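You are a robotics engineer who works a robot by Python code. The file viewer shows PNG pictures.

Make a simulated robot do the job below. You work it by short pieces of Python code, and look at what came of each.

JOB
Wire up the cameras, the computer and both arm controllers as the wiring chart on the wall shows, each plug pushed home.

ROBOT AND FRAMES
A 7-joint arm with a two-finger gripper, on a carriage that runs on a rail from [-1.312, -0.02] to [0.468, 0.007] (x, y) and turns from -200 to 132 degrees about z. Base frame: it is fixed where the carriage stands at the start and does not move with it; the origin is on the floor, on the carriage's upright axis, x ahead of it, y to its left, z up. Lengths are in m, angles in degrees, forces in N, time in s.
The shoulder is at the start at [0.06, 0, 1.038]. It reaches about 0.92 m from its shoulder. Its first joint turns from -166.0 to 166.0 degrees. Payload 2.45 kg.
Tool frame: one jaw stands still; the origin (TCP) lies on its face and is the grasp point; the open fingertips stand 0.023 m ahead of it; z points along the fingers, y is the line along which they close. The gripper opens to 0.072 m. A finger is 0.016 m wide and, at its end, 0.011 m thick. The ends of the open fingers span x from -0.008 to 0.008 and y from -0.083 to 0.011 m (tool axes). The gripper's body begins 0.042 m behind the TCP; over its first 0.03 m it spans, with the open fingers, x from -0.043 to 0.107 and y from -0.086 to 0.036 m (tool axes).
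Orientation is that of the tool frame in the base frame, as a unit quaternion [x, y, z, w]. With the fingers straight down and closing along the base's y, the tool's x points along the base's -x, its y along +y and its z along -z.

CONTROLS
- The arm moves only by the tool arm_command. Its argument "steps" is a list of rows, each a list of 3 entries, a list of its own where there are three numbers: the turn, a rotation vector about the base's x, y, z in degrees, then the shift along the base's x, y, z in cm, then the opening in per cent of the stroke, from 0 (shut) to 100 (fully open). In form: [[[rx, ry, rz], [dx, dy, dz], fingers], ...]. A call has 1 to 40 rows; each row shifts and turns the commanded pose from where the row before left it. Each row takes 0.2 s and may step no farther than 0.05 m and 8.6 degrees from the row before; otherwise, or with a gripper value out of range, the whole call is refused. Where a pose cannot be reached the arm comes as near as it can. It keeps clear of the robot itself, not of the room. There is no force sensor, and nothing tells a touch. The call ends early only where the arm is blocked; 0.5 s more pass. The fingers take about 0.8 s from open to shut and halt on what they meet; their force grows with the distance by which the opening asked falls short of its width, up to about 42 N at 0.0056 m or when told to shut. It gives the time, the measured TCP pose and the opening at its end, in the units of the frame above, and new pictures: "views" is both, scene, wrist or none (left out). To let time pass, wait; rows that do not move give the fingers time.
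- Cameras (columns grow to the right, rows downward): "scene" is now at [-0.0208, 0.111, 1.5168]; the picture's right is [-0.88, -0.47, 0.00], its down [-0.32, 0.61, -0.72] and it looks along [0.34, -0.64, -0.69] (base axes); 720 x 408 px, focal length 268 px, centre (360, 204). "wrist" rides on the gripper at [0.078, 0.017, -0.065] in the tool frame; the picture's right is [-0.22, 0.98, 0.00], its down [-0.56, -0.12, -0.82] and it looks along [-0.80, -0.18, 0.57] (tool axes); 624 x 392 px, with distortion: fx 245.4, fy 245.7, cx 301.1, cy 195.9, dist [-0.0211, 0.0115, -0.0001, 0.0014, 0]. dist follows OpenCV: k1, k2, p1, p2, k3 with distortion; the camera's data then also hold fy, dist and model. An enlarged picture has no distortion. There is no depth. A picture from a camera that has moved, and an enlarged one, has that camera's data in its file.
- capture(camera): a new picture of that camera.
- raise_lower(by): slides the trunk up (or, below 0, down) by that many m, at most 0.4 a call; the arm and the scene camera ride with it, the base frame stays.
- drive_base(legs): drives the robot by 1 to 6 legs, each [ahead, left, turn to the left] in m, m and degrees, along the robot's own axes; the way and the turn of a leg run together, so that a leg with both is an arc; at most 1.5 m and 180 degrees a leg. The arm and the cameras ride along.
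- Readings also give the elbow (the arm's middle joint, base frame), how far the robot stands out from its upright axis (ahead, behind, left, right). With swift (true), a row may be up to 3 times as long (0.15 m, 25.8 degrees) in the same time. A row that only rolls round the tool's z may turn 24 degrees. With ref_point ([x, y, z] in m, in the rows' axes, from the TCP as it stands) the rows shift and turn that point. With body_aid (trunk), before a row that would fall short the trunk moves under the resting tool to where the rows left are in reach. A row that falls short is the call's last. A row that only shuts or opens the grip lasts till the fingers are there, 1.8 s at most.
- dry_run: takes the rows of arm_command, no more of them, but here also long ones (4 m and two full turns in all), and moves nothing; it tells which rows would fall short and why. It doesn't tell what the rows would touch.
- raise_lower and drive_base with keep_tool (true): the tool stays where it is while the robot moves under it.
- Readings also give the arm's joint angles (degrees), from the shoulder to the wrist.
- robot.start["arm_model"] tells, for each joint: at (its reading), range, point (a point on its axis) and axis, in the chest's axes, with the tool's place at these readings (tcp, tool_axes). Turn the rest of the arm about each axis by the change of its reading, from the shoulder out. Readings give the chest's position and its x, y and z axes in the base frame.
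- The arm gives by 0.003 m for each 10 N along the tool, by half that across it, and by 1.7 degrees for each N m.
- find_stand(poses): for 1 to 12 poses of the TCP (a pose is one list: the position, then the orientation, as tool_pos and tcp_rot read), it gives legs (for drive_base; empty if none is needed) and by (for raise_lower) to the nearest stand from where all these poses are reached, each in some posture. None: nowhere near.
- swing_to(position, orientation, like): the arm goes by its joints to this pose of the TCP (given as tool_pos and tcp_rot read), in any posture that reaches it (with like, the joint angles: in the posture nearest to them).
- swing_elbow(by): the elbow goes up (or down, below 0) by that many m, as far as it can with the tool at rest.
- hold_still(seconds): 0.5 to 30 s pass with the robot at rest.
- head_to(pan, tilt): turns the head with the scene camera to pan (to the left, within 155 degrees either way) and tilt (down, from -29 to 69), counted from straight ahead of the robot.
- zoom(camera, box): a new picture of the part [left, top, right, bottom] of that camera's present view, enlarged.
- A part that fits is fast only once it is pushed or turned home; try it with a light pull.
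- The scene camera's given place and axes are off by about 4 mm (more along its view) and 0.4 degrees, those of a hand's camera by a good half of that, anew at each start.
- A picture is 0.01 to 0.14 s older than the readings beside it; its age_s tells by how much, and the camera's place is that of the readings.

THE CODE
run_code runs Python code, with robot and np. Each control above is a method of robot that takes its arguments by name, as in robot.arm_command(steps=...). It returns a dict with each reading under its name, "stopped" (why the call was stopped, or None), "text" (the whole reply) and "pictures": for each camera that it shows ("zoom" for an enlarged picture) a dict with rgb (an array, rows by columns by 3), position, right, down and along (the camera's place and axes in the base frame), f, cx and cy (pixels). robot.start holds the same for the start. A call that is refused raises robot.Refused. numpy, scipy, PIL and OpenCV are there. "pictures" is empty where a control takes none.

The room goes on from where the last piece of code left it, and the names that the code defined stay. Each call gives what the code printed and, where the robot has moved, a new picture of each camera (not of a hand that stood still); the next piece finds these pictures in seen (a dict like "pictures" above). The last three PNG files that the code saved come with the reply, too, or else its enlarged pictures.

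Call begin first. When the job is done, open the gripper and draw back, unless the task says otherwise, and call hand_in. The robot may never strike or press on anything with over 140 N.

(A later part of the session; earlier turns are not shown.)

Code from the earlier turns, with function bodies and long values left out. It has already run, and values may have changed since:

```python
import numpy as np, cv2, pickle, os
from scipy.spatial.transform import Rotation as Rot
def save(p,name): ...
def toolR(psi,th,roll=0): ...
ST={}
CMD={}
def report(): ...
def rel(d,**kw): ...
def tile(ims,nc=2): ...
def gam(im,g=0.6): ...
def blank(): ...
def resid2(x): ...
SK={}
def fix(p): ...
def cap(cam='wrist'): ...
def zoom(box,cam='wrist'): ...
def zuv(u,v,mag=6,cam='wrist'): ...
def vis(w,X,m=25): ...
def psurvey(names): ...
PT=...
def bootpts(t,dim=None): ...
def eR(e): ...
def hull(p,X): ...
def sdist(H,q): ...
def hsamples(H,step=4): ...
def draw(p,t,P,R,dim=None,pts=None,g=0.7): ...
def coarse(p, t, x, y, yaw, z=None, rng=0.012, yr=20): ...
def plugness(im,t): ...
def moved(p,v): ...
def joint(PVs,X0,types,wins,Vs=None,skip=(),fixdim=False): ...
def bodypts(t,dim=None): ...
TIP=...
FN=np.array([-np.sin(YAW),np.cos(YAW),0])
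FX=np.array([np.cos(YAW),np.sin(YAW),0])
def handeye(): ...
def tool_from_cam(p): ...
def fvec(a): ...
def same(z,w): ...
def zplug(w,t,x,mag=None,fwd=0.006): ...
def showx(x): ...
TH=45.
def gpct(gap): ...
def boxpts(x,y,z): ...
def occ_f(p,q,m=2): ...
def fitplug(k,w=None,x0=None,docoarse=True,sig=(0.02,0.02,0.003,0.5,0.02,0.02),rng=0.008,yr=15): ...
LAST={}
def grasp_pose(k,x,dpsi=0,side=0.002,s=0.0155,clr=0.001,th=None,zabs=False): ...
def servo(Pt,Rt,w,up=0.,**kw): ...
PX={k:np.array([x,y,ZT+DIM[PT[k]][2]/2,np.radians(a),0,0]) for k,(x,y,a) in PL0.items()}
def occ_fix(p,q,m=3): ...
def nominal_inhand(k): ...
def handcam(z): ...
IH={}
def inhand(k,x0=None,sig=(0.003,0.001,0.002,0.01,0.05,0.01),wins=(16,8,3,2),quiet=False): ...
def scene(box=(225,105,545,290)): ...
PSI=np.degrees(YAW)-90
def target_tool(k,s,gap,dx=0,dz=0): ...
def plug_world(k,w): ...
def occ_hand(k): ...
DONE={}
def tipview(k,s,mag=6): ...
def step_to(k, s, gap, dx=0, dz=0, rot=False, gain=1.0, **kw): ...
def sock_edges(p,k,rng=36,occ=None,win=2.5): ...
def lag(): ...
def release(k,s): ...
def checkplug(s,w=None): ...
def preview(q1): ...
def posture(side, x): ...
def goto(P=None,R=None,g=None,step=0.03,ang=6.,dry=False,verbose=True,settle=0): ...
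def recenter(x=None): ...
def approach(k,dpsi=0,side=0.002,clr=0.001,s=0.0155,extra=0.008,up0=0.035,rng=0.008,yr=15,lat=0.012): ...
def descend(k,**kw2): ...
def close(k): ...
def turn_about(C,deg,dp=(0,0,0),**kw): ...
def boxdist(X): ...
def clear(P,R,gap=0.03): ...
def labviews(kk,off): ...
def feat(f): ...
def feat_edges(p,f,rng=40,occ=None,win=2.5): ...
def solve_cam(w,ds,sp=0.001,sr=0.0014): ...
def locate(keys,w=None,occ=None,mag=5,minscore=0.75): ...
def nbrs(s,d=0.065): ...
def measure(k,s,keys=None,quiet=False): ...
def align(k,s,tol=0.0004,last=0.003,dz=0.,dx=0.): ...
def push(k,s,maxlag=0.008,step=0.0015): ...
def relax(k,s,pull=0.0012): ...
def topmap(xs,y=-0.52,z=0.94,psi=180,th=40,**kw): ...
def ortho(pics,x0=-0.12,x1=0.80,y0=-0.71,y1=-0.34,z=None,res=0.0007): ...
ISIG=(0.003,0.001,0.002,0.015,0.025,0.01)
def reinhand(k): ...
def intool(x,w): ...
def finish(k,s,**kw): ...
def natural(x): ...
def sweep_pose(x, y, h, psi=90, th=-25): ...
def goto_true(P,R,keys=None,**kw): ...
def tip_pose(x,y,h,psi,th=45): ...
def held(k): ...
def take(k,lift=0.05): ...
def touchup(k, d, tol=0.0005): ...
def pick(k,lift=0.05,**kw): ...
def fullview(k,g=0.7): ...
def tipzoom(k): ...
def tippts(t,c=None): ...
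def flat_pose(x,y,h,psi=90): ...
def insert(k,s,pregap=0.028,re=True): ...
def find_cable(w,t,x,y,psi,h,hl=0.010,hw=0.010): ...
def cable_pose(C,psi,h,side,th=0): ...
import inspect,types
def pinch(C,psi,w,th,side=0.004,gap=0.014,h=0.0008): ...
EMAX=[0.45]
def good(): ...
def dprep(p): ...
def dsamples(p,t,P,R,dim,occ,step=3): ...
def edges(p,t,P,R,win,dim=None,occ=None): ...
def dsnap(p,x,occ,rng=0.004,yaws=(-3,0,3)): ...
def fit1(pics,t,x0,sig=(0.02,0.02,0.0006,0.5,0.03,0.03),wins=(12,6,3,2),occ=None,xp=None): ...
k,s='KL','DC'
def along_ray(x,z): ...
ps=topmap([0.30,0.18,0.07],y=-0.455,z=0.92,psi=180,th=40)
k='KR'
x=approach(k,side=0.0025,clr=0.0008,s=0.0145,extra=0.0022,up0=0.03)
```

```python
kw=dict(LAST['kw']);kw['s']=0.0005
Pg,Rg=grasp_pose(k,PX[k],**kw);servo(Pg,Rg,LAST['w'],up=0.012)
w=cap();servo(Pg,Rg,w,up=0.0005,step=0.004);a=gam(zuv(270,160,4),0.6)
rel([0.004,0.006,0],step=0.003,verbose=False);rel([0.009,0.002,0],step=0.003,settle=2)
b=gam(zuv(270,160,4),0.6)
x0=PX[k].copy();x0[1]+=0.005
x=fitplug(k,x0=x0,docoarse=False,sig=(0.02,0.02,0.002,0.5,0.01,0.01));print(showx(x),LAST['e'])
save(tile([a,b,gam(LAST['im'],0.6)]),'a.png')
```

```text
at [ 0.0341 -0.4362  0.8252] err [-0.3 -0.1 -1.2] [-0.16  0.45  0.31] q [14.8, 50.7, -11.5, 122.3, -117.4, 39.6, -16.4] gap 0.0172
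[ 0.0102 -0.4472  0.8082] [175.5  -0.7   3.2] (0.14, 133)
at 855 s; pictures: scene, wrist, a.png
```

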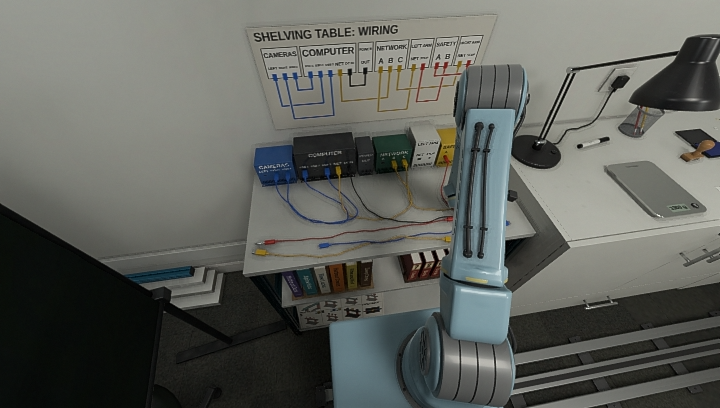

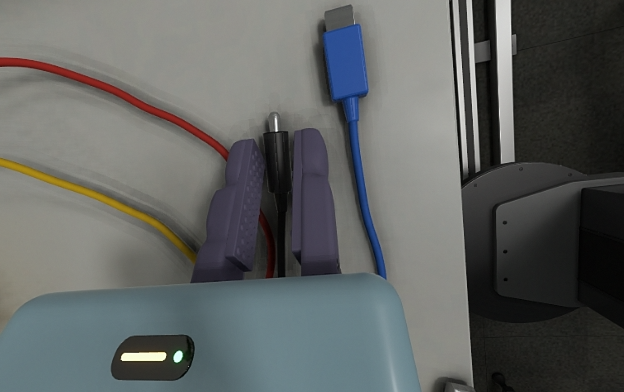

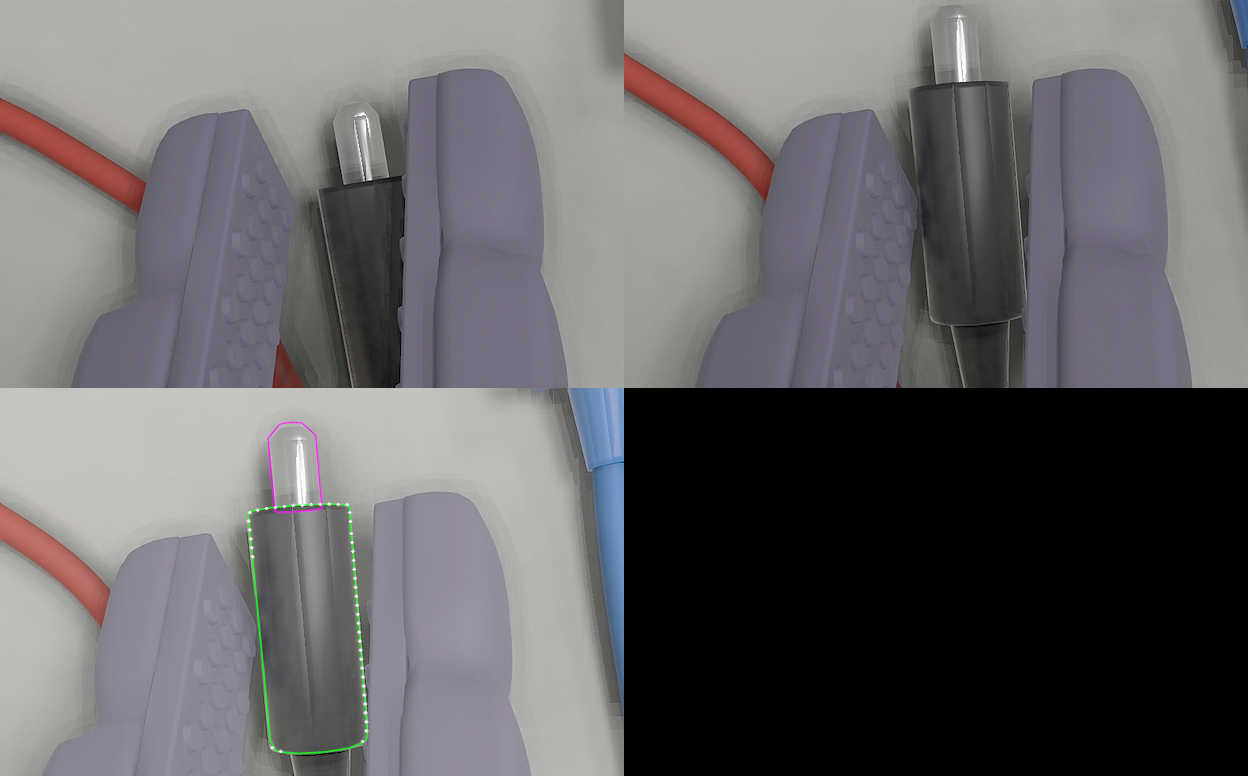

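```python
z0=toolR(0,TH)@intool(PX[k],LAST['w'])[0];print(z0*1000)
dz=np.clip(z0[2]+0.0158,-0.002,0);dx=np.clip(0.0256-z0[0],-0.003,0.003)
rel([dx,0,dz],step=0.002,settle=2)
x=fitplug(k,docoarse=False,sig=(0.02,0.02,0.002,0.5,0.01,0.01));print(showx(x),LAST['e'],toolR(0,TH)@intool(PX[k],LAST['w'])[0]*1000);a0=LAST['im']
a=take(k,0.02)
save(gam(tile([a0,LAST['im']]),0.6),'a.png');report()
```

```text
[ 23.4809  11.0079 -18.1211]
at [ 0.0353 -0.4356  0.8241] err [-1.2  0.5 -0.3] [-0.21  0.45  0.21] q [14.6, 50.9, -11.4, 122.3, -117.5, 39.8, -16.2] gap 0.0172
[ 0.0098 -0.4474  0.8083] [176.4  -0.7   3.7] (0.11, 134) [ 25.6411  10.9561 -16.6369]
gap 0.0105
before grip [ 25.64  10.96 -16.64]
in hand [ 25.04   6.77 -16.33] [ 0.56 -0.81  8.27] (0.34, 114)
in hand [ 25.04   6.8  -16.26] [ 0.8  -0.92  9.05] (0.39, 117)
in hand [ 24.96   6.7  -15.86] [ 0.58 -0.78  5.96] (0.34, 119)
at [ 0.0356 -0.436   0.844 ] err [-0.9  0.1 -0.4] [-0.21 -0.07  0.21] q [14.3, 47.9, -11.9, 123.0, -114.3, 38.4, -19.6] gap 0.0105
at 860 s; pictures: scene, wrist, a.png
```

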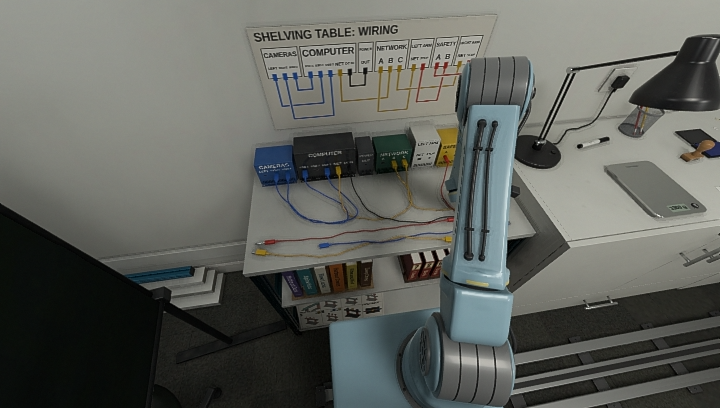

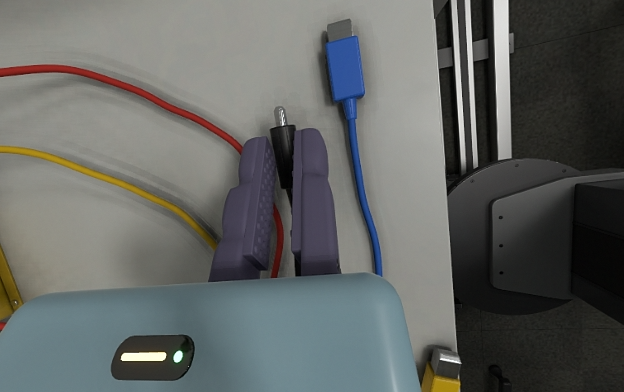

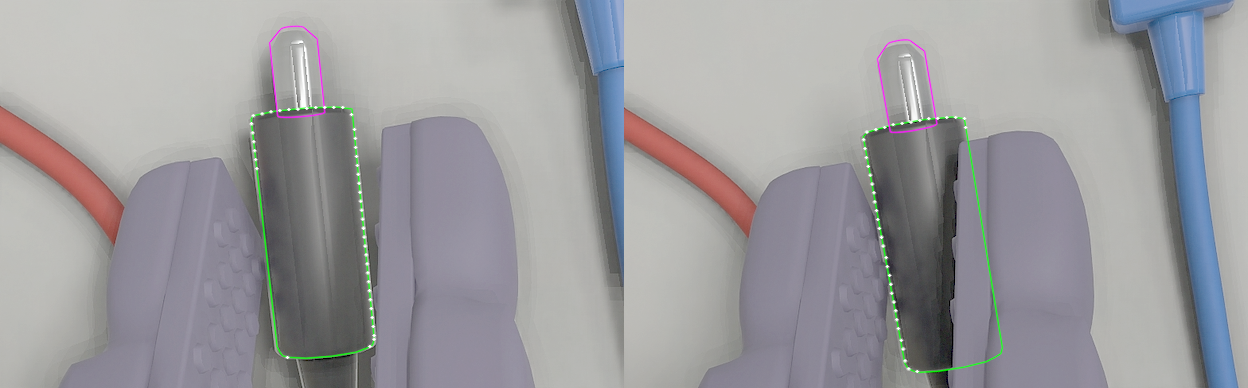

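```python
k,s='KR','PO'
print(clear(*target_tool(k,s,-0.0095),gap=0.012))
goto([0.06,-0.45,0.92],step=0.012,verbose=False);held(k)
goto([0.20,-0.53,0.98],toolR(210,45),step=0.02,ang=5,verbose=False);held(k)
goto([0.31,-0.60,0.96],toolR(250,45),step=0.02,ang=5,verbose=True);held(k)
Pt,Rt=target_tool(k,s,0.035,dz=0.06);goto(Pt,Rt,step=0.012,ang=5,settle=1);held(k)
x=inhand(k,IH[k],sig=ISIG);LAST['ihs'].append(x);a=LAST['im']
Pt,Rt=target_tool(k,s,0.028,dz=0.004);goto(Pt,Rt,step=0.015,settle=1);held(k)
x=inhand(k,IH[k],sig=ISIG);LAST['ihs'].append(x)
o=measure(k,s)
save(gam(tile([a,LAST['im']]),0.7),'a.png');save(scene(),'b.png')
```

```text
{'body': 36, 'flange': 51, 'wrist': 91, 'cam': 28, 'fing': 3}
at [ 0.3112 -0.5994  0.9595] err [ 1.2  0.6 -0.5] [-0.19 -0.08 -0.05] q [0.2, 32.0, 4.2, 121.9, -139.4, 28.4, -36.9] gap 0.0105
at [ 0.3747 -0.6173  0.9214] err [ 0.7  1.3 -0.3] [0.12 0.01 0.06] q [9.9, 39.4, 20.1, 119.6, -157.1, 29.7, -40.5] gap 0.0105
in hand [ 24.93   6.55 -15.79] [ 0.44 -0.5   6.33] (0.36, 117)
at [ 0.3748 -0.6249  0.8645] err [ 0.7  0.6 -1. ] [-0.15 -0.02 -0.16] q [14.2, 49.1, 26.1, 117.9, -161.1, 39.7, -46.8] gap 0.0105
in hand [ 24.97   6.73 -16.01] [ 0.41 -0.61  1.21] (0.4, 115)
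tip [-2.3  28.91  2.49] ang [-0.2 -0.1  1.1] lag [-2.4  0.9 -1.3] sPO,lPO,lDC e0.29 sdz0.14
at 872 s; pictures: scene, wrist, a.png, b.png
```

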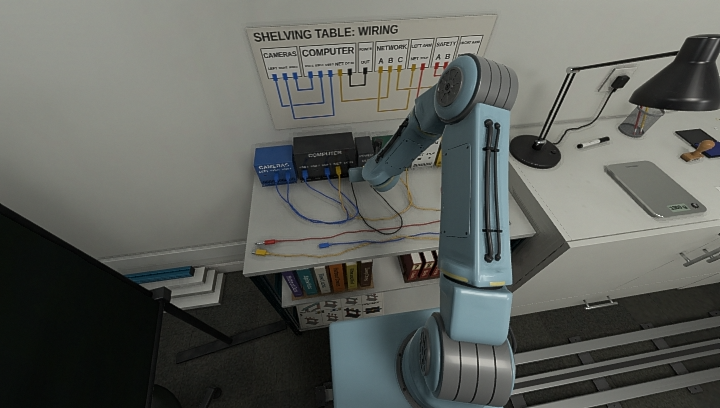

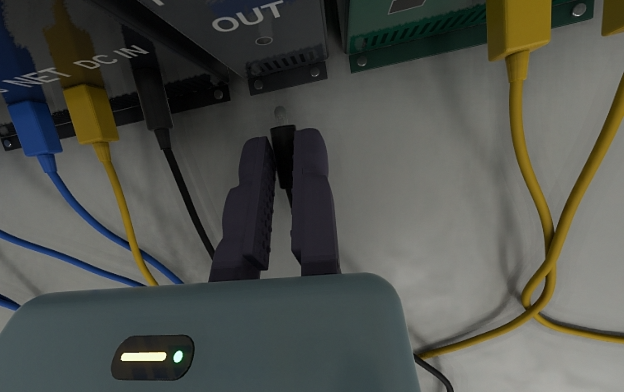

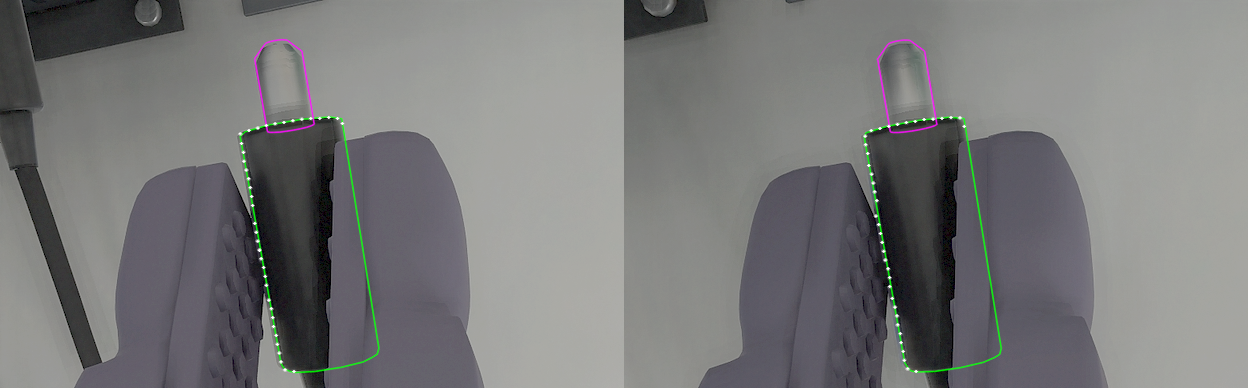

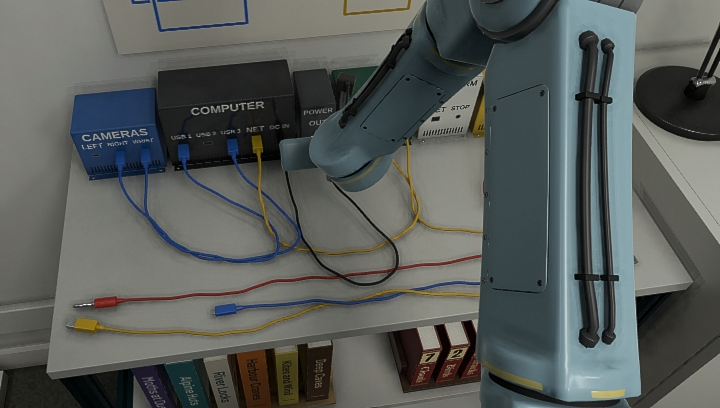

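```python
x=np.mean(LAST['ihs'][-2:],0);x=along_ray(x,-0.0164);x[3]=np.radians(0.2);x[4]=np.radians(-0.6);IH[k]=x;print(x*1000)
print(insert(k,s,re=False))
save(scene(),'b.png')
```

```text
[ 25.0146   6.7485 -16.4      3.4907 -10.472   65.7944]
at [ 0.3742 -0.625   0.8659] err [ 0.4  0.5 -0.3] [-0.32  0.03 -0.07] q [14.5, 49.0, 26.2, 117.9, -161.5, 39.3, -46.9] gap 0.0105
at [ 0.3743 -0.6251  0.866 ] err [ 0.5  0.4 -0.2] [-0.32  0.03 -0.07] q [25.6, 55.0, 42.1, 117.9, -154.9, 47.7, -67.0] gap 0.0105
tip [-2.04 28.74  2.98] ang [ 0.1 -0.1  3.6] lag [-2.   0.7 -1.1] sPO,lPO,lDC e0.35 sdz0.14
tip [-0.07 20.24 -0.29] ang [ 0.1 -0.1  3.7] lag [-2.2  1.  -1.4] sPO,lPO,lDC,sNA e0.33 sdz0.07
tip [-0.15  7.67  0.5 ] ang [0.1 0.4 3.7] lag [-2.3  0.5 -0.6] sPO,lPO,lDC,sNA,lNA e0.31 sdz0.05
tip [-0.13  3.78  0.46] ang [0.1 0.4 3.7] lag [-2.4  0.3 -0.2] sPO,lPO,lDC,sNA,lNA e0.35 sdz0.05
tip [-0.77  0.52  0.37] ang [0.1 0.4 3.7] lag [-3.1  0.5 -0.1] lPO,lDC,sNA,lNA e0.26 sdz0.05
tip [-0.13 -0.42  0.2 ] ang [0.1 0.4 3.7] lag [-2.5  1.1 -0.3] lPO,lDC,sNA,lNA e0.30 sdz0.05
tip [-0.15 -1.65  0.18] ang [0.1 0.5 3.7] lag [-2.6  1.3 -0.2] lPO,lDC,sNA,lNA e0.26 sdz0.05
tip [-0.15 -2.56  0.14] ang [0.2 0.3 3.7] lag [-2.6  2.  -0.4] lPO,lDC,sNA,lNA e0.28 sdz0.05
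tip [-0.16 -3.81  0.17] ang [0.2 0.3 3.8] lag [-2.6  2.2 -0.1] lPO,lDC,lNA e0.17 sdz0.06
tip [-0.17 -4.72  0.15] ang [0.2 0.6 3.8] lag [-2.6  3.7  0.2] lPO,lDC,sNA,lNA e0.28 sdz0.06
tip [-0.12 -5.72  0.13] ang [0.1 0.8 3.7] lag [-2.4  4.7  0.5] lPO,lDC,sNA,lNA e0.24 sdz0.06
tip [-0.17 -9.08  0.19] ang [-0.3  0.4  4.1] lag [-2.3  3.2  0.4] lPO,lDC,sNA,lNA e0.31 sdz0.07
tip [-0.16 -9.84  0.17] ang [-0.3  0.4  4.1] lag [-2.4  3.9  0.3] lPO,lDC,sNA,lNA e0.37 sdz0.07
tip [-0.16 -9.85  0.14] ang [-0.2  0.4  4.1] lag [-2.6  5.4  0.4] lPO,lDC,sNA,lNA e0.39 sdz0.07
home
tip [-0.19 -9.8   0.21] ang [-0.3  0.   4.1] lag [-2.4 -0.7 -0.4] lPO,lDC,sNA,lNA e0.28 sdz0.07
holds a light pull
PO KR shoulder x,gap,z [ 0.04 -0.44  0.  ] [-0.6 -0.2  0.4] (0.24, 175) 4
True
at 886 s; pictures: scene, wrist, a.png, b.png
```

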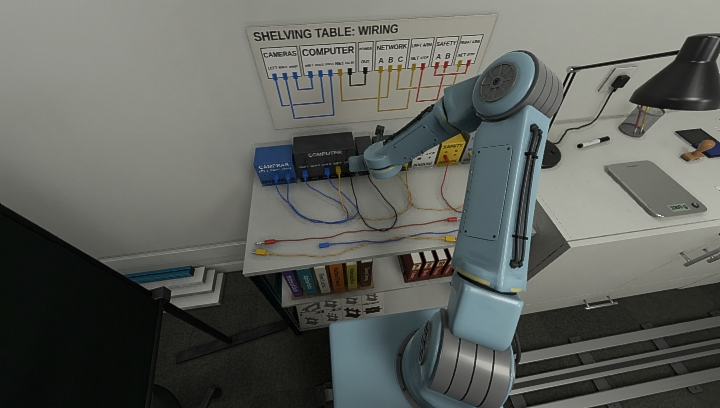

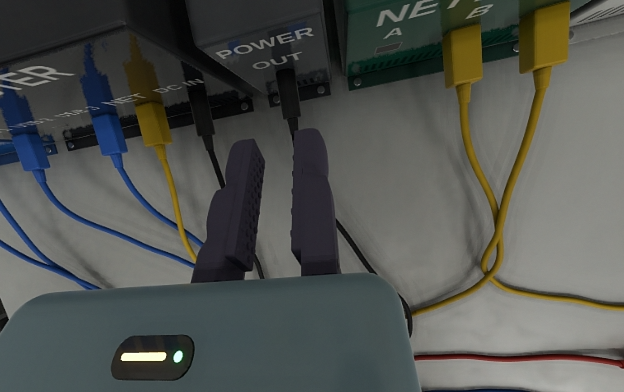

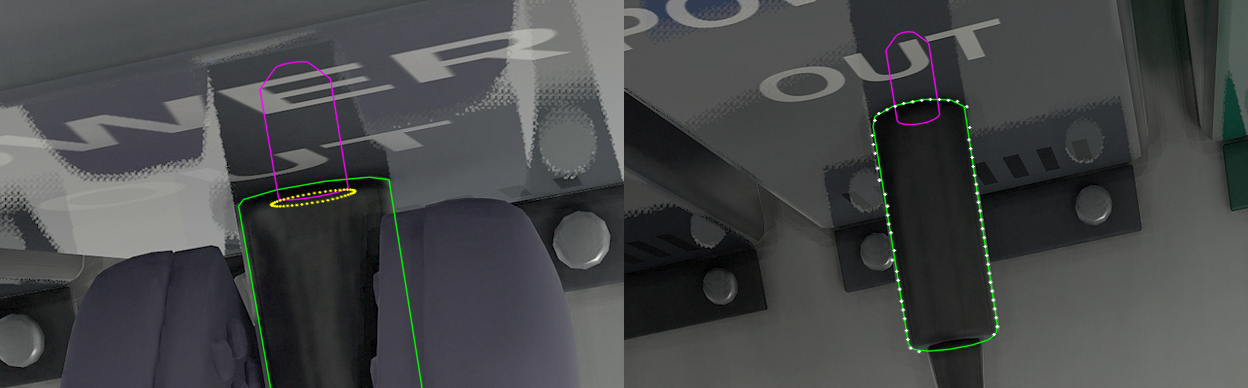

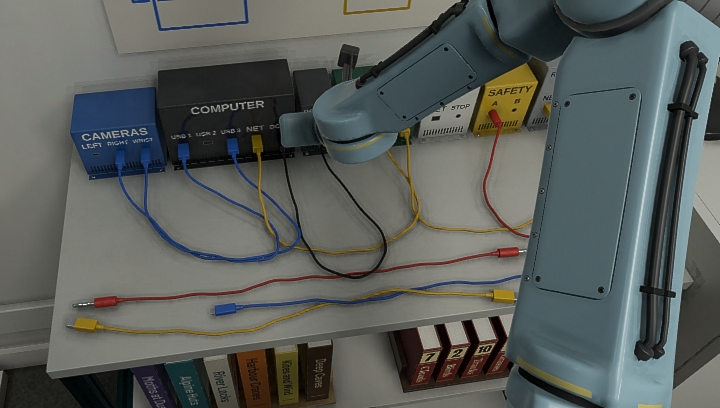

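```python
EMAX[0]=0.45
goto([0.36,-0.55,0.98],verbose=False)
goto([0.30,-0.48,1.02],toolR(230,40),verbose=False);recenter()
posture('R',0.25)
k='R2R';PX[k]=np.array([0.128,-0.449,0.8074,np.radians(181),0,0])
Pg,Rg=grasp_pose(k,PX[k]);goto(Pg+[0,0.012,0.08],Rg,g=45,step=0.04,ang=8,verbose=False)
save(gam(cap(),0.7),'b.png')
pick(k,lift=0.02,clr=0.001,side=0.0025,extra=0.005)
report()
```

```text
elbow [0.2871, -0.2101, 1.4165] [25.8, 18.6, 38.6, 134.8, -103.9, 46.3, -63.2]
at [ 0.2503 -0.4604  1.0601] err [ 0.3 -0.4  0.1] [-0.29 -0.09 -0.15] q [24.4, 19.3, 33.6, 119.4, -73.4, 74.5, -69.7] gap 0.0167
at [ 0.16   -0.4276  0.8562] err [-1.2 -0.7 -1.8] [-0.13 -0.08  0.17] q [22.0, 45.3, 19.0, 131.8, -113.8, 67.7, -26.5] gap 0.0334
[ 0.1295 -0.4463  0.8087] [178.1  -0.1 -20.4] (0.12, 179)
[ 0.1306 -0.4456  0.8094] [178.1   0.1 -19.2] (0.1, 119)
{'body': 165, 'flange': 204, 'wrist': 174, 'cam': 230, 'fing': 219}
left to go (fwd,left,up) mm [-0.3  0.3  1.3] [ 0.1298 -0.4447  0.8087] [178.5   0.1  -9.2] (0.29, 110) tcp z 0.8231 0.8247
left [-0.2  0.8 -1.7]
left [ 0.6 -0.2  0.5]
gap 0.0121
before grip [ 26.23   9.3  -15.19]
in hand [ 26.32   7.52 -14.88] [ -0.32  -0.17 -21.74] (0.11, 101)
in hand [ 26.32   7.52 -14.83] [ -0.31  -0.24 -21.91] (0.11, 99)
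in hand [ 26.38   7.39 -15.49] [ -0.85   0.13 -25.65] (0.35, 112)
at [ 0.1556 -0.4362  0.8435] err [-0.8  1.5 -0.6] [-0.13  0.08  0.13] q [22.2, 48.0, 18.9, 128.2, -112.2, 68.6, -27.2] gap 0.0121
at 902 s; pictures: scene, wrist, b.png, a.png
```

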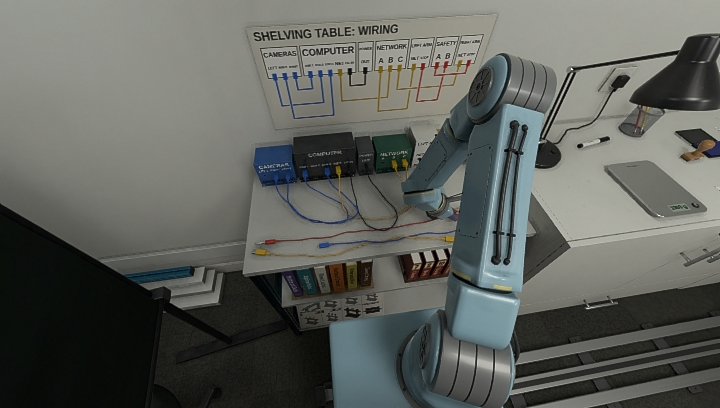

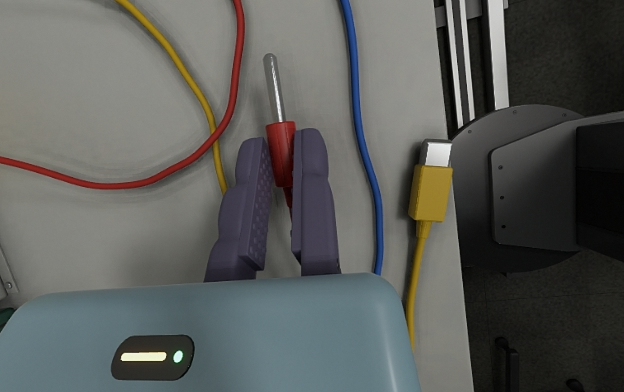

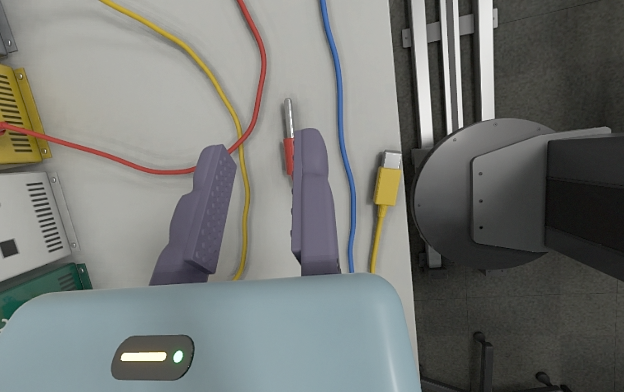

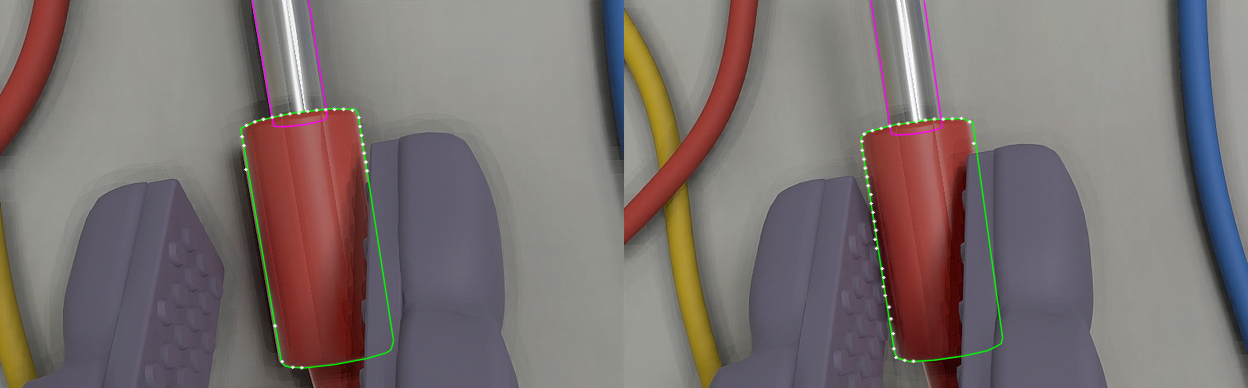

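```python
goto([0.17,-0.42,0.93],step=0.012,verbose=False);held(k)
goto([0.17,-0.385,1.03],step=0.012,verbose=True,settle=1);held(k)
print(ST['elbow'])
save(zoom((250,170,450,283),'scene'),'a.png')
```

```text
at [ 0.1714 -0.387   1.0288] err [ 1.4 -2.  -1.2] [-0.07  0.18 -0.02] q [27.3, 16.3, 25.1, 135.2, -88.1, 66.7, -55.0] gap 0.0121
[0.278, -0.1941, 1.4173]
at 907 s; pictures: scene, wrist, a.png
```

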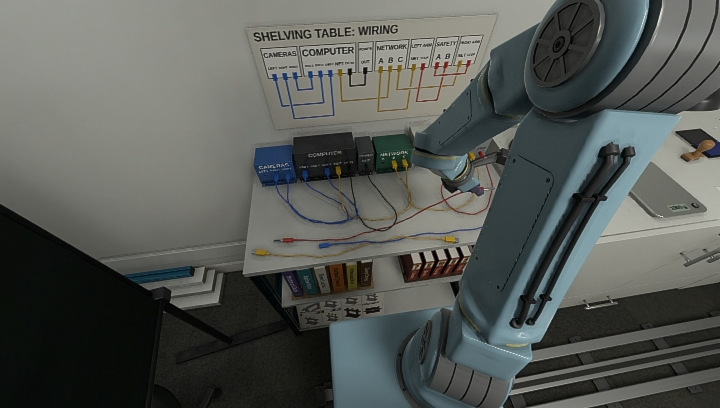

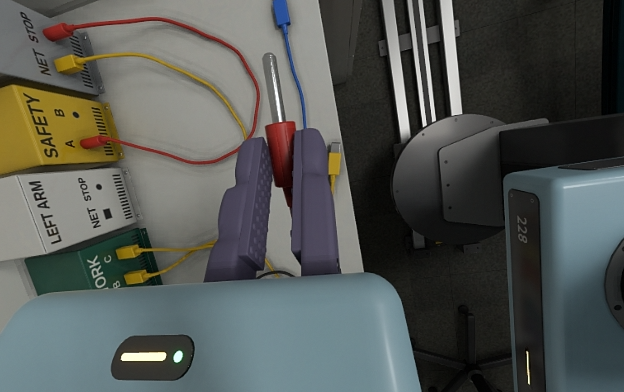

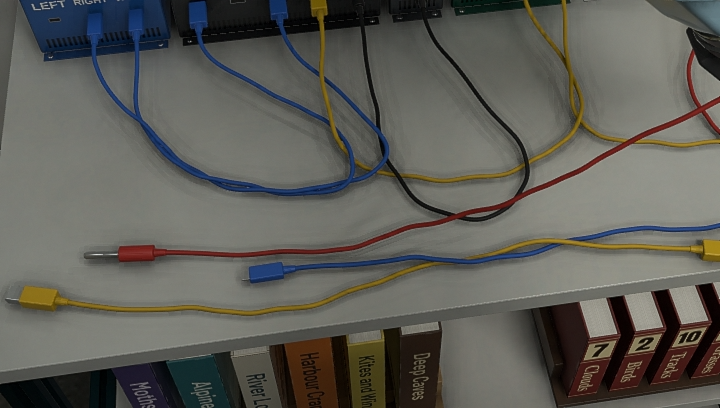

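```python
k,s='R2R','SB'
print(clear(*target_tool(k,s,-0.03),gap=0.014))
goto([0.10,-0.42,1.02],step=0.012,verbose=False);held(k);recenter()
goto([0.07,-0.54,0.97],toolR(225,45),step=0.015,ang=5,verbose=True);held(k);print(ST['elbow'])
Pt,Rt=target_tool(k,s,0.035,dz=0.06);goto(Pt,Rt,step=0.012,ang=5,settle=1);held(k);print(ST['elbow'])
for i in range(2):
    x=inhand(k,IH[k],sig=ISIG,wins=(6,3,2.5,2));LAST['ihs'].append(x)
save(LAST['im'],'a.png');save(scene(),'b.png')
```

```text
{'body': 39, 'flange': 50, 'wrist': 90, 'cam': 20, 'fing': 4}
elbow [0.2404, -0.2142, 1.4023] [33.3, 22.4, 21.4, 127.3, -93.3, 62.9, -58.9]
at [ 0.0697 -0.5387  0.9698] err [-0.3  1.3 -0.2] [-0.31  0.02 -0.23] q [41.5, 33.3, 23.4, 120.7, -132.2, 35.6, -54.4] gap 0.0121
[0.1773, -0.2537, 1.3586]
at [ 0.0445 -0.6015  0.9219] err [ 1.  -0.4  1. ] [ 0.13 -0.05  0.15] q [63.5, 52.2, 42.8, 104.7, -152.4, 4.0, -76.3] gap 0.0121
[0.0424, -0.2284, 1.2625]
in hand [ 26.35   7.54 -15.26] [ -0.65  -0.39 -26.26] (0.32, 107)
in hand [ 26.37   7.53 -15.41] [ -0.83  -0.42 -33.84] (0.33, 75)
at 917 s; pictures: scene, wrist, a.png, b.png
```

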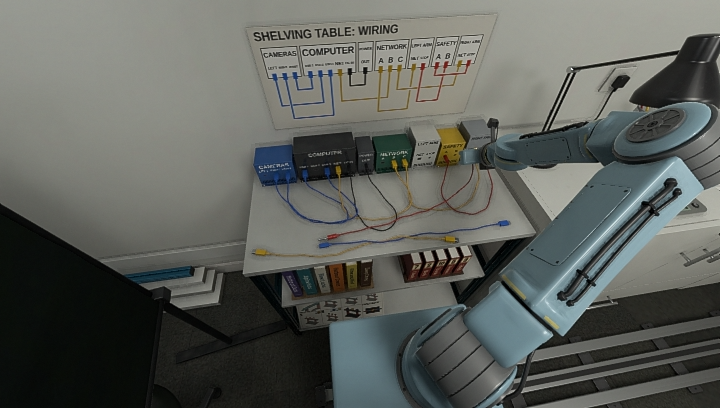

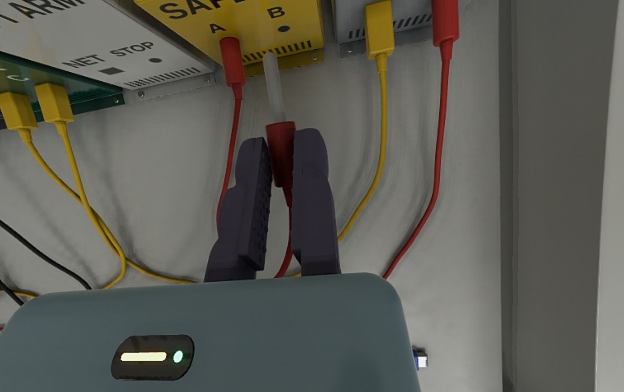

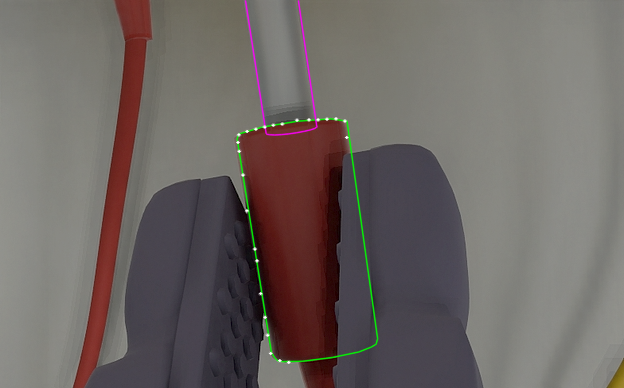

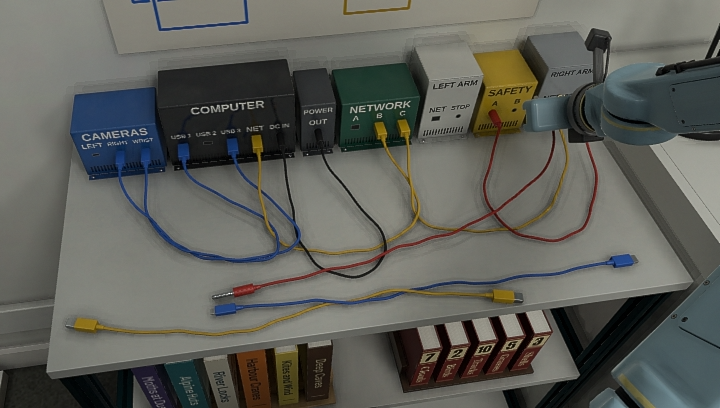

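```python
x=np.mean(LAST['ihs'],0);x=along_ray(x,-0.0151);x[3]=np.radians(-0.4);x[4]=np.radians(-0.2);IH[k]=x;print(x*1000)
print(insert(k,s,re=False));print(ST['elbow'])
save(scene(),'b.png')
```

```text
[  26.3354    7.4582  -15.1      -6.9813   -3.4907 -469.0266]
at [ 0.0448 -0.6108  0.8631] err [ 1.  -2.6 -1.6] [-0.17 -0.12  0.01] q [64.8, 62.0, 46.7, 102.8, -145.5, 11.9, -93.6] gap 0.0121
at [ 0.0451 -0.6106  0.8634] err [ 1.3 -2.4 -1.3] [-0.17 -0.12  0.01] q [69.4, 67.1, 55.5, 102.9, -128.5, 18.8, -119.6] gap 0.0121
tip [ 1.12 25.97  3.95] ang [  0.1  -0.3 -26.9] lag [ 1.1 -2.  -0.3]  NO FIX
tip [-0.05 21.38 -0.4 ] ang [  0.    0.4 -26.7] lag [ 1.  -0.7 -0.3]  NO FIX
tip [-2.34  9.68 -1.57] ang [ -0.1  -0.1 -26.9] lag [-1.3  1.  -2. ] sSB,lSB,lSA e0.32 sdz0.14
tip [-0.57  4.13 -0.54] ang [ -0.   -0.  -26.8] lag [-2.   1.1 -2.5] sSB,lSB,lSA e0.33 sdz0.13
tip [-0.67  3.03  0.45] ang [  0.   -0.1 -26.8] lag [-2.5  1.1 -2. ] lSB,lSA e0.18 sdz0.16
tip [2.8  2.06 3.69] ang [ -0.1  -0.1 -26.8] lag [0.6 0.8 1.6]  NO FIX
Traceback (most recent call last):
  File "code145", line 2, in <module>
    print(insert(k,s,re=False));print(ST['elbow'])
          ~~~~~~^^^^^^^^^^^^^^
  File "code94", line 7, in insert
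    o=align(k,s,tol=0.0005)
AssertionError
at 923 s; pictures: scene, wrist, 2823_zoom.png, 2824_zoom.png, 2825_zoom.png
```

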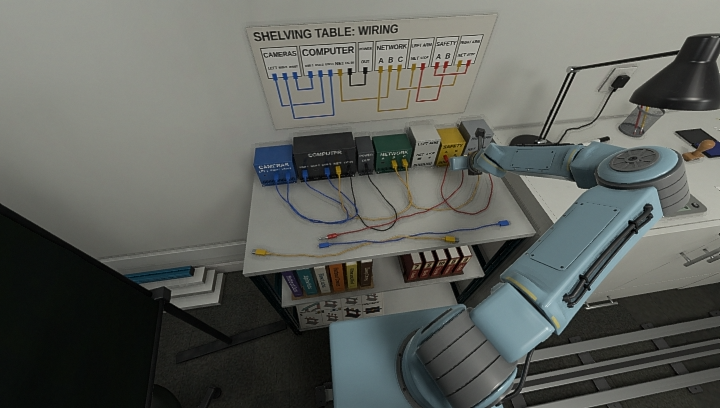

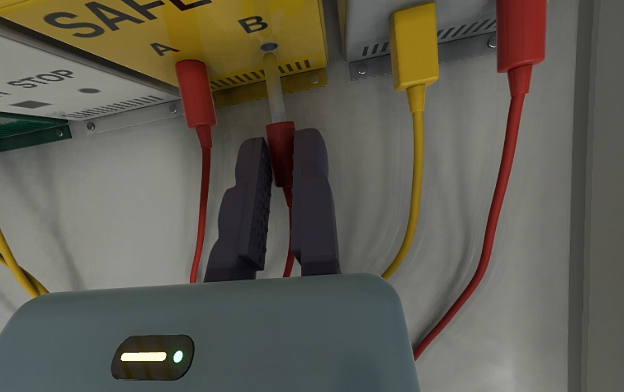

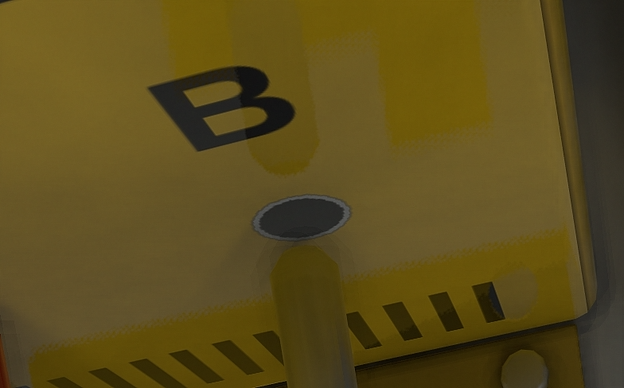

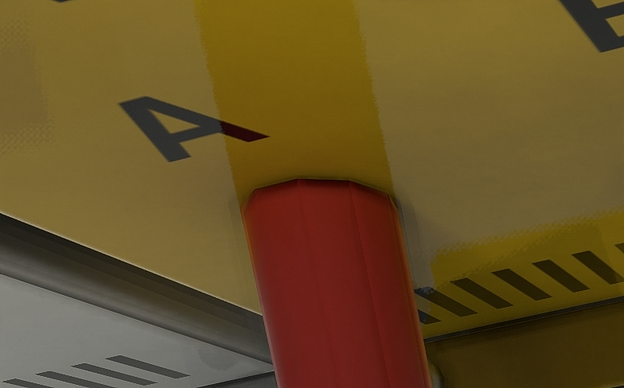

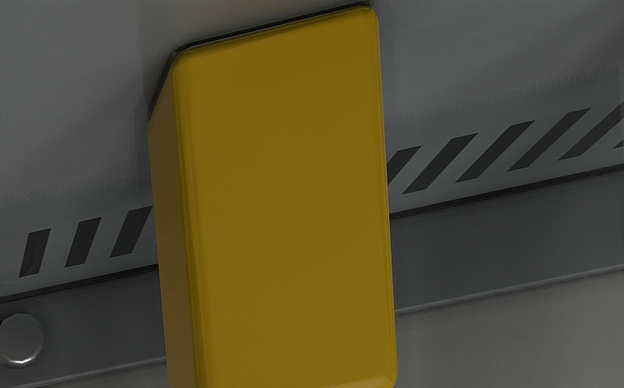

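```python
src='''
OFF=np.zeros(6)
def measure(k,s,keys=None,quiet=False):
    w0=cap();kk=nbrs(s) if keys is None else keys
    w,v,ds,e=locate(kk,w=moved(w0,np.r_[OFF[:3],0,0,0]),occ=occ_hand(k))
    if v is None and OFF[:3].any():
        w2,v,ds,e=locate(kk,w=w0,occ=occ_hand(k))
        if v is not None: w=w2
    if v is not None: OFF[:3]=w['position']-w0['position']
    P,R=plug_world(k,w);tip=P+R[:,0]*TIP[PT[k]][0]-SK[s]
    o=np.array([tip@FX,tip@FN,tip[2]]);ang=Rot.from_matrix(eR([np.radians(PSI),0,0]).T@R).as_euler('ZYX',degrees=True)
    LAST['w']=w;LAST['ds']=ds;LAST['o']=o;LAST['v']=v;LAST['ang']=ang;LAST['lag']=tool_from_cam(w)[0]-CMD['P']
    if not quiet: print('tip',(o*1000).round(2),'ang',ang.round(1),'lag',(LAST['lag']*1000).round(1),','.join(d['k'] for d in ds),'NO FIX' if v is None else 'e%.2f sdz%.2f'%(e[0],e[1][2]*1000),(OFF[:3]*1000).round(1))
    return o
'''
open('lib33.py','w').write(src);exec(src)
OFF[:3]=[-0.003,0.0003,-0.0036]
for i in range(2): o=measure(k,s)
save(tipview(k,s,4),'a.png')
```

```text
Traceback (most recent call last):
  File "code146", line 18, in <module>
    for i in range(2): o=measure(k,s)
                         ~~~~~~~^^^^^
ValueError: operands could not be broadcast together with shapes (3,) (6,)
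at 923 s; pictures: 2828_zoom.png
```

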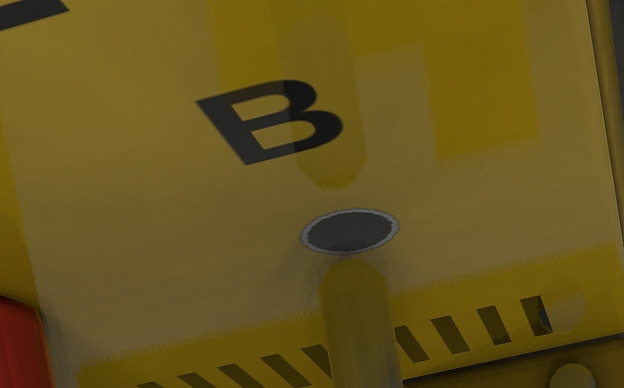

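```python
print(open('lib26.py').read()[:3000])
import subprocess
print(subprocess.run('grep -n "OFF" lib*.py | cut -c1-220; ls *.pkl',shell=True,capture_output=True,text=True).stdout)
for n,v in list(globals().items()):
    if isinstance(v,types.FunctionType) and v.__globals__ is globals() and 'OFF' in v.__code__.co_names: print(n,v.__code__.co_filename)
```

```text
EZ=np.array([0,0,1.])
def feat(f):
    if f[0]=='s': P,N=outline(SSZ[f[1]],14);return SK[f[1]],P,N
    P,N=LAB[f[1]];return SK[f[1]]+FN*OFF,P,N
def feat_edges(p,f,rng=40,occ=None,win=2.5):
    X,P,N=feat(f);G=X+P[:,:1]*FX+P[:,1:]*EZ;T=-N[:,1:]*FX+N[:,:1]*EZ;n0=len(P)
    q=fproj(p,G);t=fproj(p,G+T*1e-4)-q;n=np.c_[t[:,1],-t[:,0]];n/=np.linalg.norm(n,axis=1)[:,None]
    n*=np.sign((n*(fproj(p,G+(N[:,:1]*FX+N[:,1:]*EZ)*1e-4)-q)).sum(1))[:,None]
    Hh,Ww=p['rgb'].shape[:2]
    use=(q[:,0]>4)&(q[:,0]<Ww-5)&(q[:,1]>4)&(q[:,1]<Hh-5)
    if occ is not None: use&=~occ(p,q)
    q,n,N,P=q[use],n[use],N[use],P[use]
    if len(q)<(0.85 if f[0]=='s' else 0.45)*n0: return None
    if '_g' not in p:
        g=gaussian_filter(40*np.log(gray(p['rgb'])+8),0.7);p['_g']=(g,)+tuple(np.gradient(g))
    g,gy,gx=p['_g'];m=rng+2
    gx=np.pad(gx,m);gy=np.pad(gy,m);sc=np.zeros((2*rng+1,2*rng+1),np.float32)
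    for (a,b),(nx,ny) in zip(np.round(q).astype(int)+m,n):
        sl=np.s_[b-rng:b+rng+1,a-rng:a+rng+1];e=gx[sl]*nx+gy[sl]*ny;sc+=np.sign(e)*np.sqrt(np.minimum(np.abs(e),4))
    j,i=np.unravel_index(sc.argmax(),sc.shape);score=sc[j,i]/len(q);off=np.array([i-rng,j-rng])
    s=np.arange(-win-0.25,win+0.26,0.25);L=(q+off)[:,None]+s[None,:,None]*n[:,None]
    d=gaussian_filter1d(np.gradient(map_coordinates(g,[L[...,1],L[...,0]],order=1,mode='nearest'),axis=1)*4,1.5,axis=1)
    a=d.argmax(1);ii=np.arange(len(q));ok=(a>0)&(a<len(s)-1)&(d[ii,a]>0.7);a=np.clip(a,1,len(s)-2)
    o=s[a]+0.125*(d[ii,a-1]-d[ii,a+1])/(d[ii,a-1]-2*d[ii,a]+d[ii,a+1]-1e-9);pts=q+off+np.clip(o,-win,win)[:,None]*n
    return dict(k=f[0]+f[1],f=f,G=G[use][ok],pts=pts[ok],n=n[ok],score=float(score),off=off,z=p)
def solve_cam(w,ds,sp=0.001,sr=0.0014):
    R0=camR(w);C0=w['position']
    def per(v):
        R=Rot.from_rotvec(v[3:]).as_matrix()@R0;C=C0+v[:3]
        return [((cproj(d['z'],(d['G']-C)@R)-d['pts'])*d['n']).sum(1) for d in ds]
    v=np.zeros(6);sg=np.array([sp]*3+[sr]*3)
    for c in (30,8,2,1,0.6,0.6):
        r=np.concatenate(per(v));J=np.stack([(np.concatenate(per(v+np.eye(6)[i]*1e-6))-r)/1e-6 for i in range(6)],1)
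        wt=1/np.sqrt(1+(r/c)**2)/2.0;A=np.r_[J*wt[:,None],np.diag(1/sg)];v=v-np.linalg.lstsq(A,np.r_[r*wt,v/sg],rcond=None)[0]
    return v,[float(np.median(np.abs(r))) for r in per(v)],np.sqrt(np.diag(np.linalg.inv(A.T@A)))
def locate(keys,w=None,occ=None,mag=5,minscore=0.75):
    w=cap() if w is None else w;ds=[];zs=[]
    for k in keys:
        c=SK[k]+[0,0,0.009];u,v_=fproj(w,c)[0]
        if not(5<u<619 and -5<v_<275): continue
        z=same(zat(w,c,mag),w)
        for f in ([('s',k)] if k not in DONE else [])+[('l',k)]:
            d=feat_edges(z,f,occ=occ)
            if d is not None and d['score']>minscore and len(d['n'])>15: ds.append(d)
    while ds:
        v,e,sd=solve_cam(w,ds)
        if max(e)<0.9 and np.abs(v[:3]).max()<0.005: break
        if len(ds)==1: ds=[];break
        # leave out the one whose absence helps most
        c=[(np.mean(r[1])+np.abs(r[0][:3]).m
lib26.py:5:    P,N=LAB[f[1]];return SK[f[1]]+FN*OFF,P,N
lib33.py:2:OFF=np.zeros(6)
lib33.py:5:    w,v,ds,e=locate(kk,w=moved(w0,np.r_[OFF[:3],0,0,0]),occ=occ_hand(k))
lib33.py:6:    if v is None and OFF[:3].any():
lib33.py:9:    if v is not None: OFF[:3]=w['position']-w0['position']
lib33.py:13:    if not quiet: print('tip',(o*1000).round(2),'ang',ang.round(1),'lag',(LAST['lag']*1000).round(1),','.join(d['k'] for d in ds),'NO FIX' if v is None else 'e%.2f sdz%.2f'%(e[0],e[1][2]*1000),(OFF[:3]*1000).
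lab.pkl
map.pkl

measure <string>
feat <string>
at 923 s; pictures: none, as the robot has not moved
```

```python
import linecache
d=pickle.load(open('lab.pkl','rb'));print(type(d),[ (type(v),v if np.isscalar(v) else '') for v in d] if isinstance(d,(tuple,list)) else list(d)[:30])
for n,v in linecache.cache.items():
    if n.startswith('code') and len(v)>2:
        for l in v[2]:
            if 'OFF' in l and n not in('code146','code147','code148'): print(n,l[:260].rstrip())
```

```text
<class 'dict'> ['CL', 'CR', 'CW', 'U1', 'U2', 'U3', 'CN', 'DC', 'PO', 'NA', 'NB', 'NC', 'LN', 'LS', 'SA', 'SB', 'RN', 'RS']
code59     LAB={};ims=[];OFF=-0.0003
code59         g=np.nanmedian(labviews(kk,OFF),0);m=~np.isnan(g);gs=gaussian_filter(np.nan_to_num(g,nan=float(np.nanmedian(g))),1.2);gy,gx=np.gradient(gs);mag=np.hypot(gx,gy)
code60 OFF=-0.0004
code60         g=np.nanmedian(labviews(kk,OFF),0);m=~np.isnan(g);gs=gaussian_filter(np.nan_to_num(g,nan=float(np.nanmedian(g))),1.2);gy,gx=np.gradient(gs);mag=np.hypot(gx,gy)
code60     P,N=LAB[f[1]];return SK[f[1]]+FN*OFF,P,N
at 923 s; pictures: none, as the robot has not moved
```

```python
src=open('lib33.py').read().replace('OFF','CAMD')+'\nOFF=-0.0004\n'
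open('lib33.py','w').write(src);exec(src)
CAMD[:3]=[-0.003,0.0003,-0.0036]
for i in range(2): o=measure(k,s)
save(tipview(k,s,4),'a.png')
```

```text
tip [0.17 2.95 0.45] ang [ -0.1  -0.  -26.8] lag [-2.1  1.6 -1.6] sSB,lSB,lSA e0.34 sdz0.13 [-2.6  0.7 -3.2]
tip [0.16 2.96 0.48] ang [ -0.1  -0.  -26.8] lag [-2.1  1.6 -1.5] sSB,lSB,lSA e0.34 sdz0.13 [-2.6  0.7 -3.2]
at 923 s; pictures: a.png
```

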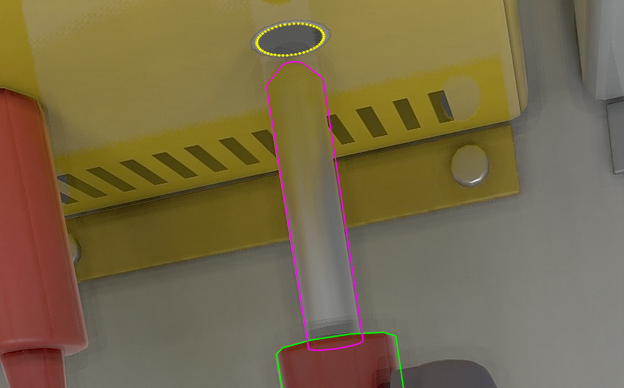

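```python
src='''
def checkplug(s,w=None):
    k=DONE[s];t=PT[k];w0=cap() if w is None else w
    w,v,ds,e=locate(nbrs(s,0.125),w=moved(w0,np.r_[CAMD[:3],0,0,0]),occ=occ_f)
    if v is None: w,v,ds,e=locate(nbrs(s,0.125),w=w0,occ=occ_f)
    x=fitplug(k,w,np.r_[SK[s],np.radians(PSI),0,0],docoarse=False,sig=(0.003,0.003,0.0003,0.03,0.03,0.01));d=x[:3]-SK[s]
    print(s,k,'shoulder x,gap,z',(np.array([d@FX,d@FN,d[2]])*1000).round(2),(np.degrees(x[3:])-[PSI,0,0]).round(1),LAST['e'],len(ds))
'''
open('lib34.py','w').write(src);exec(src)
print(finish(k,s));print(ST['elbow'])
save(scene(),'b.png')
```

```text
tip [ 0.77 -0.18  0.49] ang [  0.   -0.1 -26.8] lag [-1.5  1.1 -1.4] lSB,lSA e0.19 sdz0.16 [-1.8  1.9 -0.5]
tip [ 0.53 -1.26  0.66] ang [ -0.1  -0.2 -26.9] lag [-1.6  1.6 -1.3] lSB,lSA,lRN e0.24 sdz0.09 [-1.1  1.8 -2. ]
tip [ 0.29 -1.97  0.66] ang [ -0.1  -0.  -26.9] lag [-1.8  2.3 -1.1] lSB,lSA e0.16 sdz0.16 [-2.2  1.4 -1.7]
tip [ 0.28 -2.77 -0.09] ang [ -0.1   0.1 -26.8] lag [-1.8  3.  -1.7] lSB,lSA e0.16 sdz0.16 [-1.1  0.1 -2.2]
tip [ 0.11 -5.67 -0.66] ang [ -0.2   0.  -26.9] lag [-2.   1.6 -2.2] lSB,lSA,lRN e0.18 sdz0.08 [-1.6  1.3 -1.4]
tip [ 0.04 -9.56 -0.69] ang [ -0.3   0.2 -27. ] lag [-2.   1.7 -1.7] lSB,lSA,lRN e0.18 sdz0.07 [-2.   0.9 -1.9]
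tip [ -0.06 -11.83  -0.78] ang [ -0.1   0.2 -26.9] lag [-2.3  3.4 -1.7] lSB,lSA,lRN e0.15 sdz0.07 [-2.5  0.3 -1.9]
tip [ -0.06 -16.27  -0.73] ang [ -0.1   0.  -26.8] lag [-2.3  3.  -1.6] lSB,lSA,lRN e0.23 sdz0.07 [-0.8  1.4 -0.8]
tip [ -0.08 -18.4   -0.74] ang [ -0.2   0.3 -26.9] lag [-2.2  4.8 -1.2] lSB,lSA,lRN e0.18 sdz0.07 [-1.6  1.7 -0.5]
tip [ -0.09 -20.36  -0.74] ang [ -0.    0.3 -26.8] lag [-2.3  6.8 -1. ] lSB,lSA,lRN e0.19 sdz0.08 [-3.   1.2 -0.2]
tip [ -0.11 -26.08  -0.69] ang [ -0.    0.2 -26.8] lag [-2.2  5.1 -0.8] lSB,lSA,lRN e0.18 sdz0.08 [-2.4  1.  -2. ]
tip [ -0.14 -28.05  -0.69] ang [ -0.1   0.3 -26.9] lag [-2.1  4.9 -0.7] lSB,lSA,lRN e0.14 sdz0.09 [-1.   1.5 -1.2]
tip [ -0.13 -29.82  -0.61] ang [ -0.1   0.2 -26.8] lag [-2.1  4.7 -0.9] lSB,lSA,lRN e0.17 sdz0.10 [-1.2  2.2 -1. ]
tip [ -0.13 -30.37  -0.59] ang [ -0.1   0.2 -26.8] lag [-2.1  5.6 -0.9] lSB,lSA,lRN e0.17 sdz0.10 [-1.2  2.2 -0.9]
tip [ -0.15 -30.36  -0.7 ] ang [ -0.    0.4 -26.8] lag [-2.2  7.  -0.7] lSB,lSA,lRN e0.12 sdz0.10 [-1.6  0.9 -0.5]
home
tip [ -0.15 -30.35  -0.53] ang [ -0.2   0.1 -27. ] lag [-1.9  0.5 -1.7] lSB,lSA,lRN e0.13 sdz0.10 [-0.9  1.9 -2.4]
holds a light pull
SB R2R shoulder x,gap,z [ 0.21 -0.23  0.03] [  0.2  -0.3 -10. ] (0.9, 138) 3
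True
[0.0263, -0.2413, 1.2321]
at 936 s; pictures: scene, wrist, a.png, b.png
```

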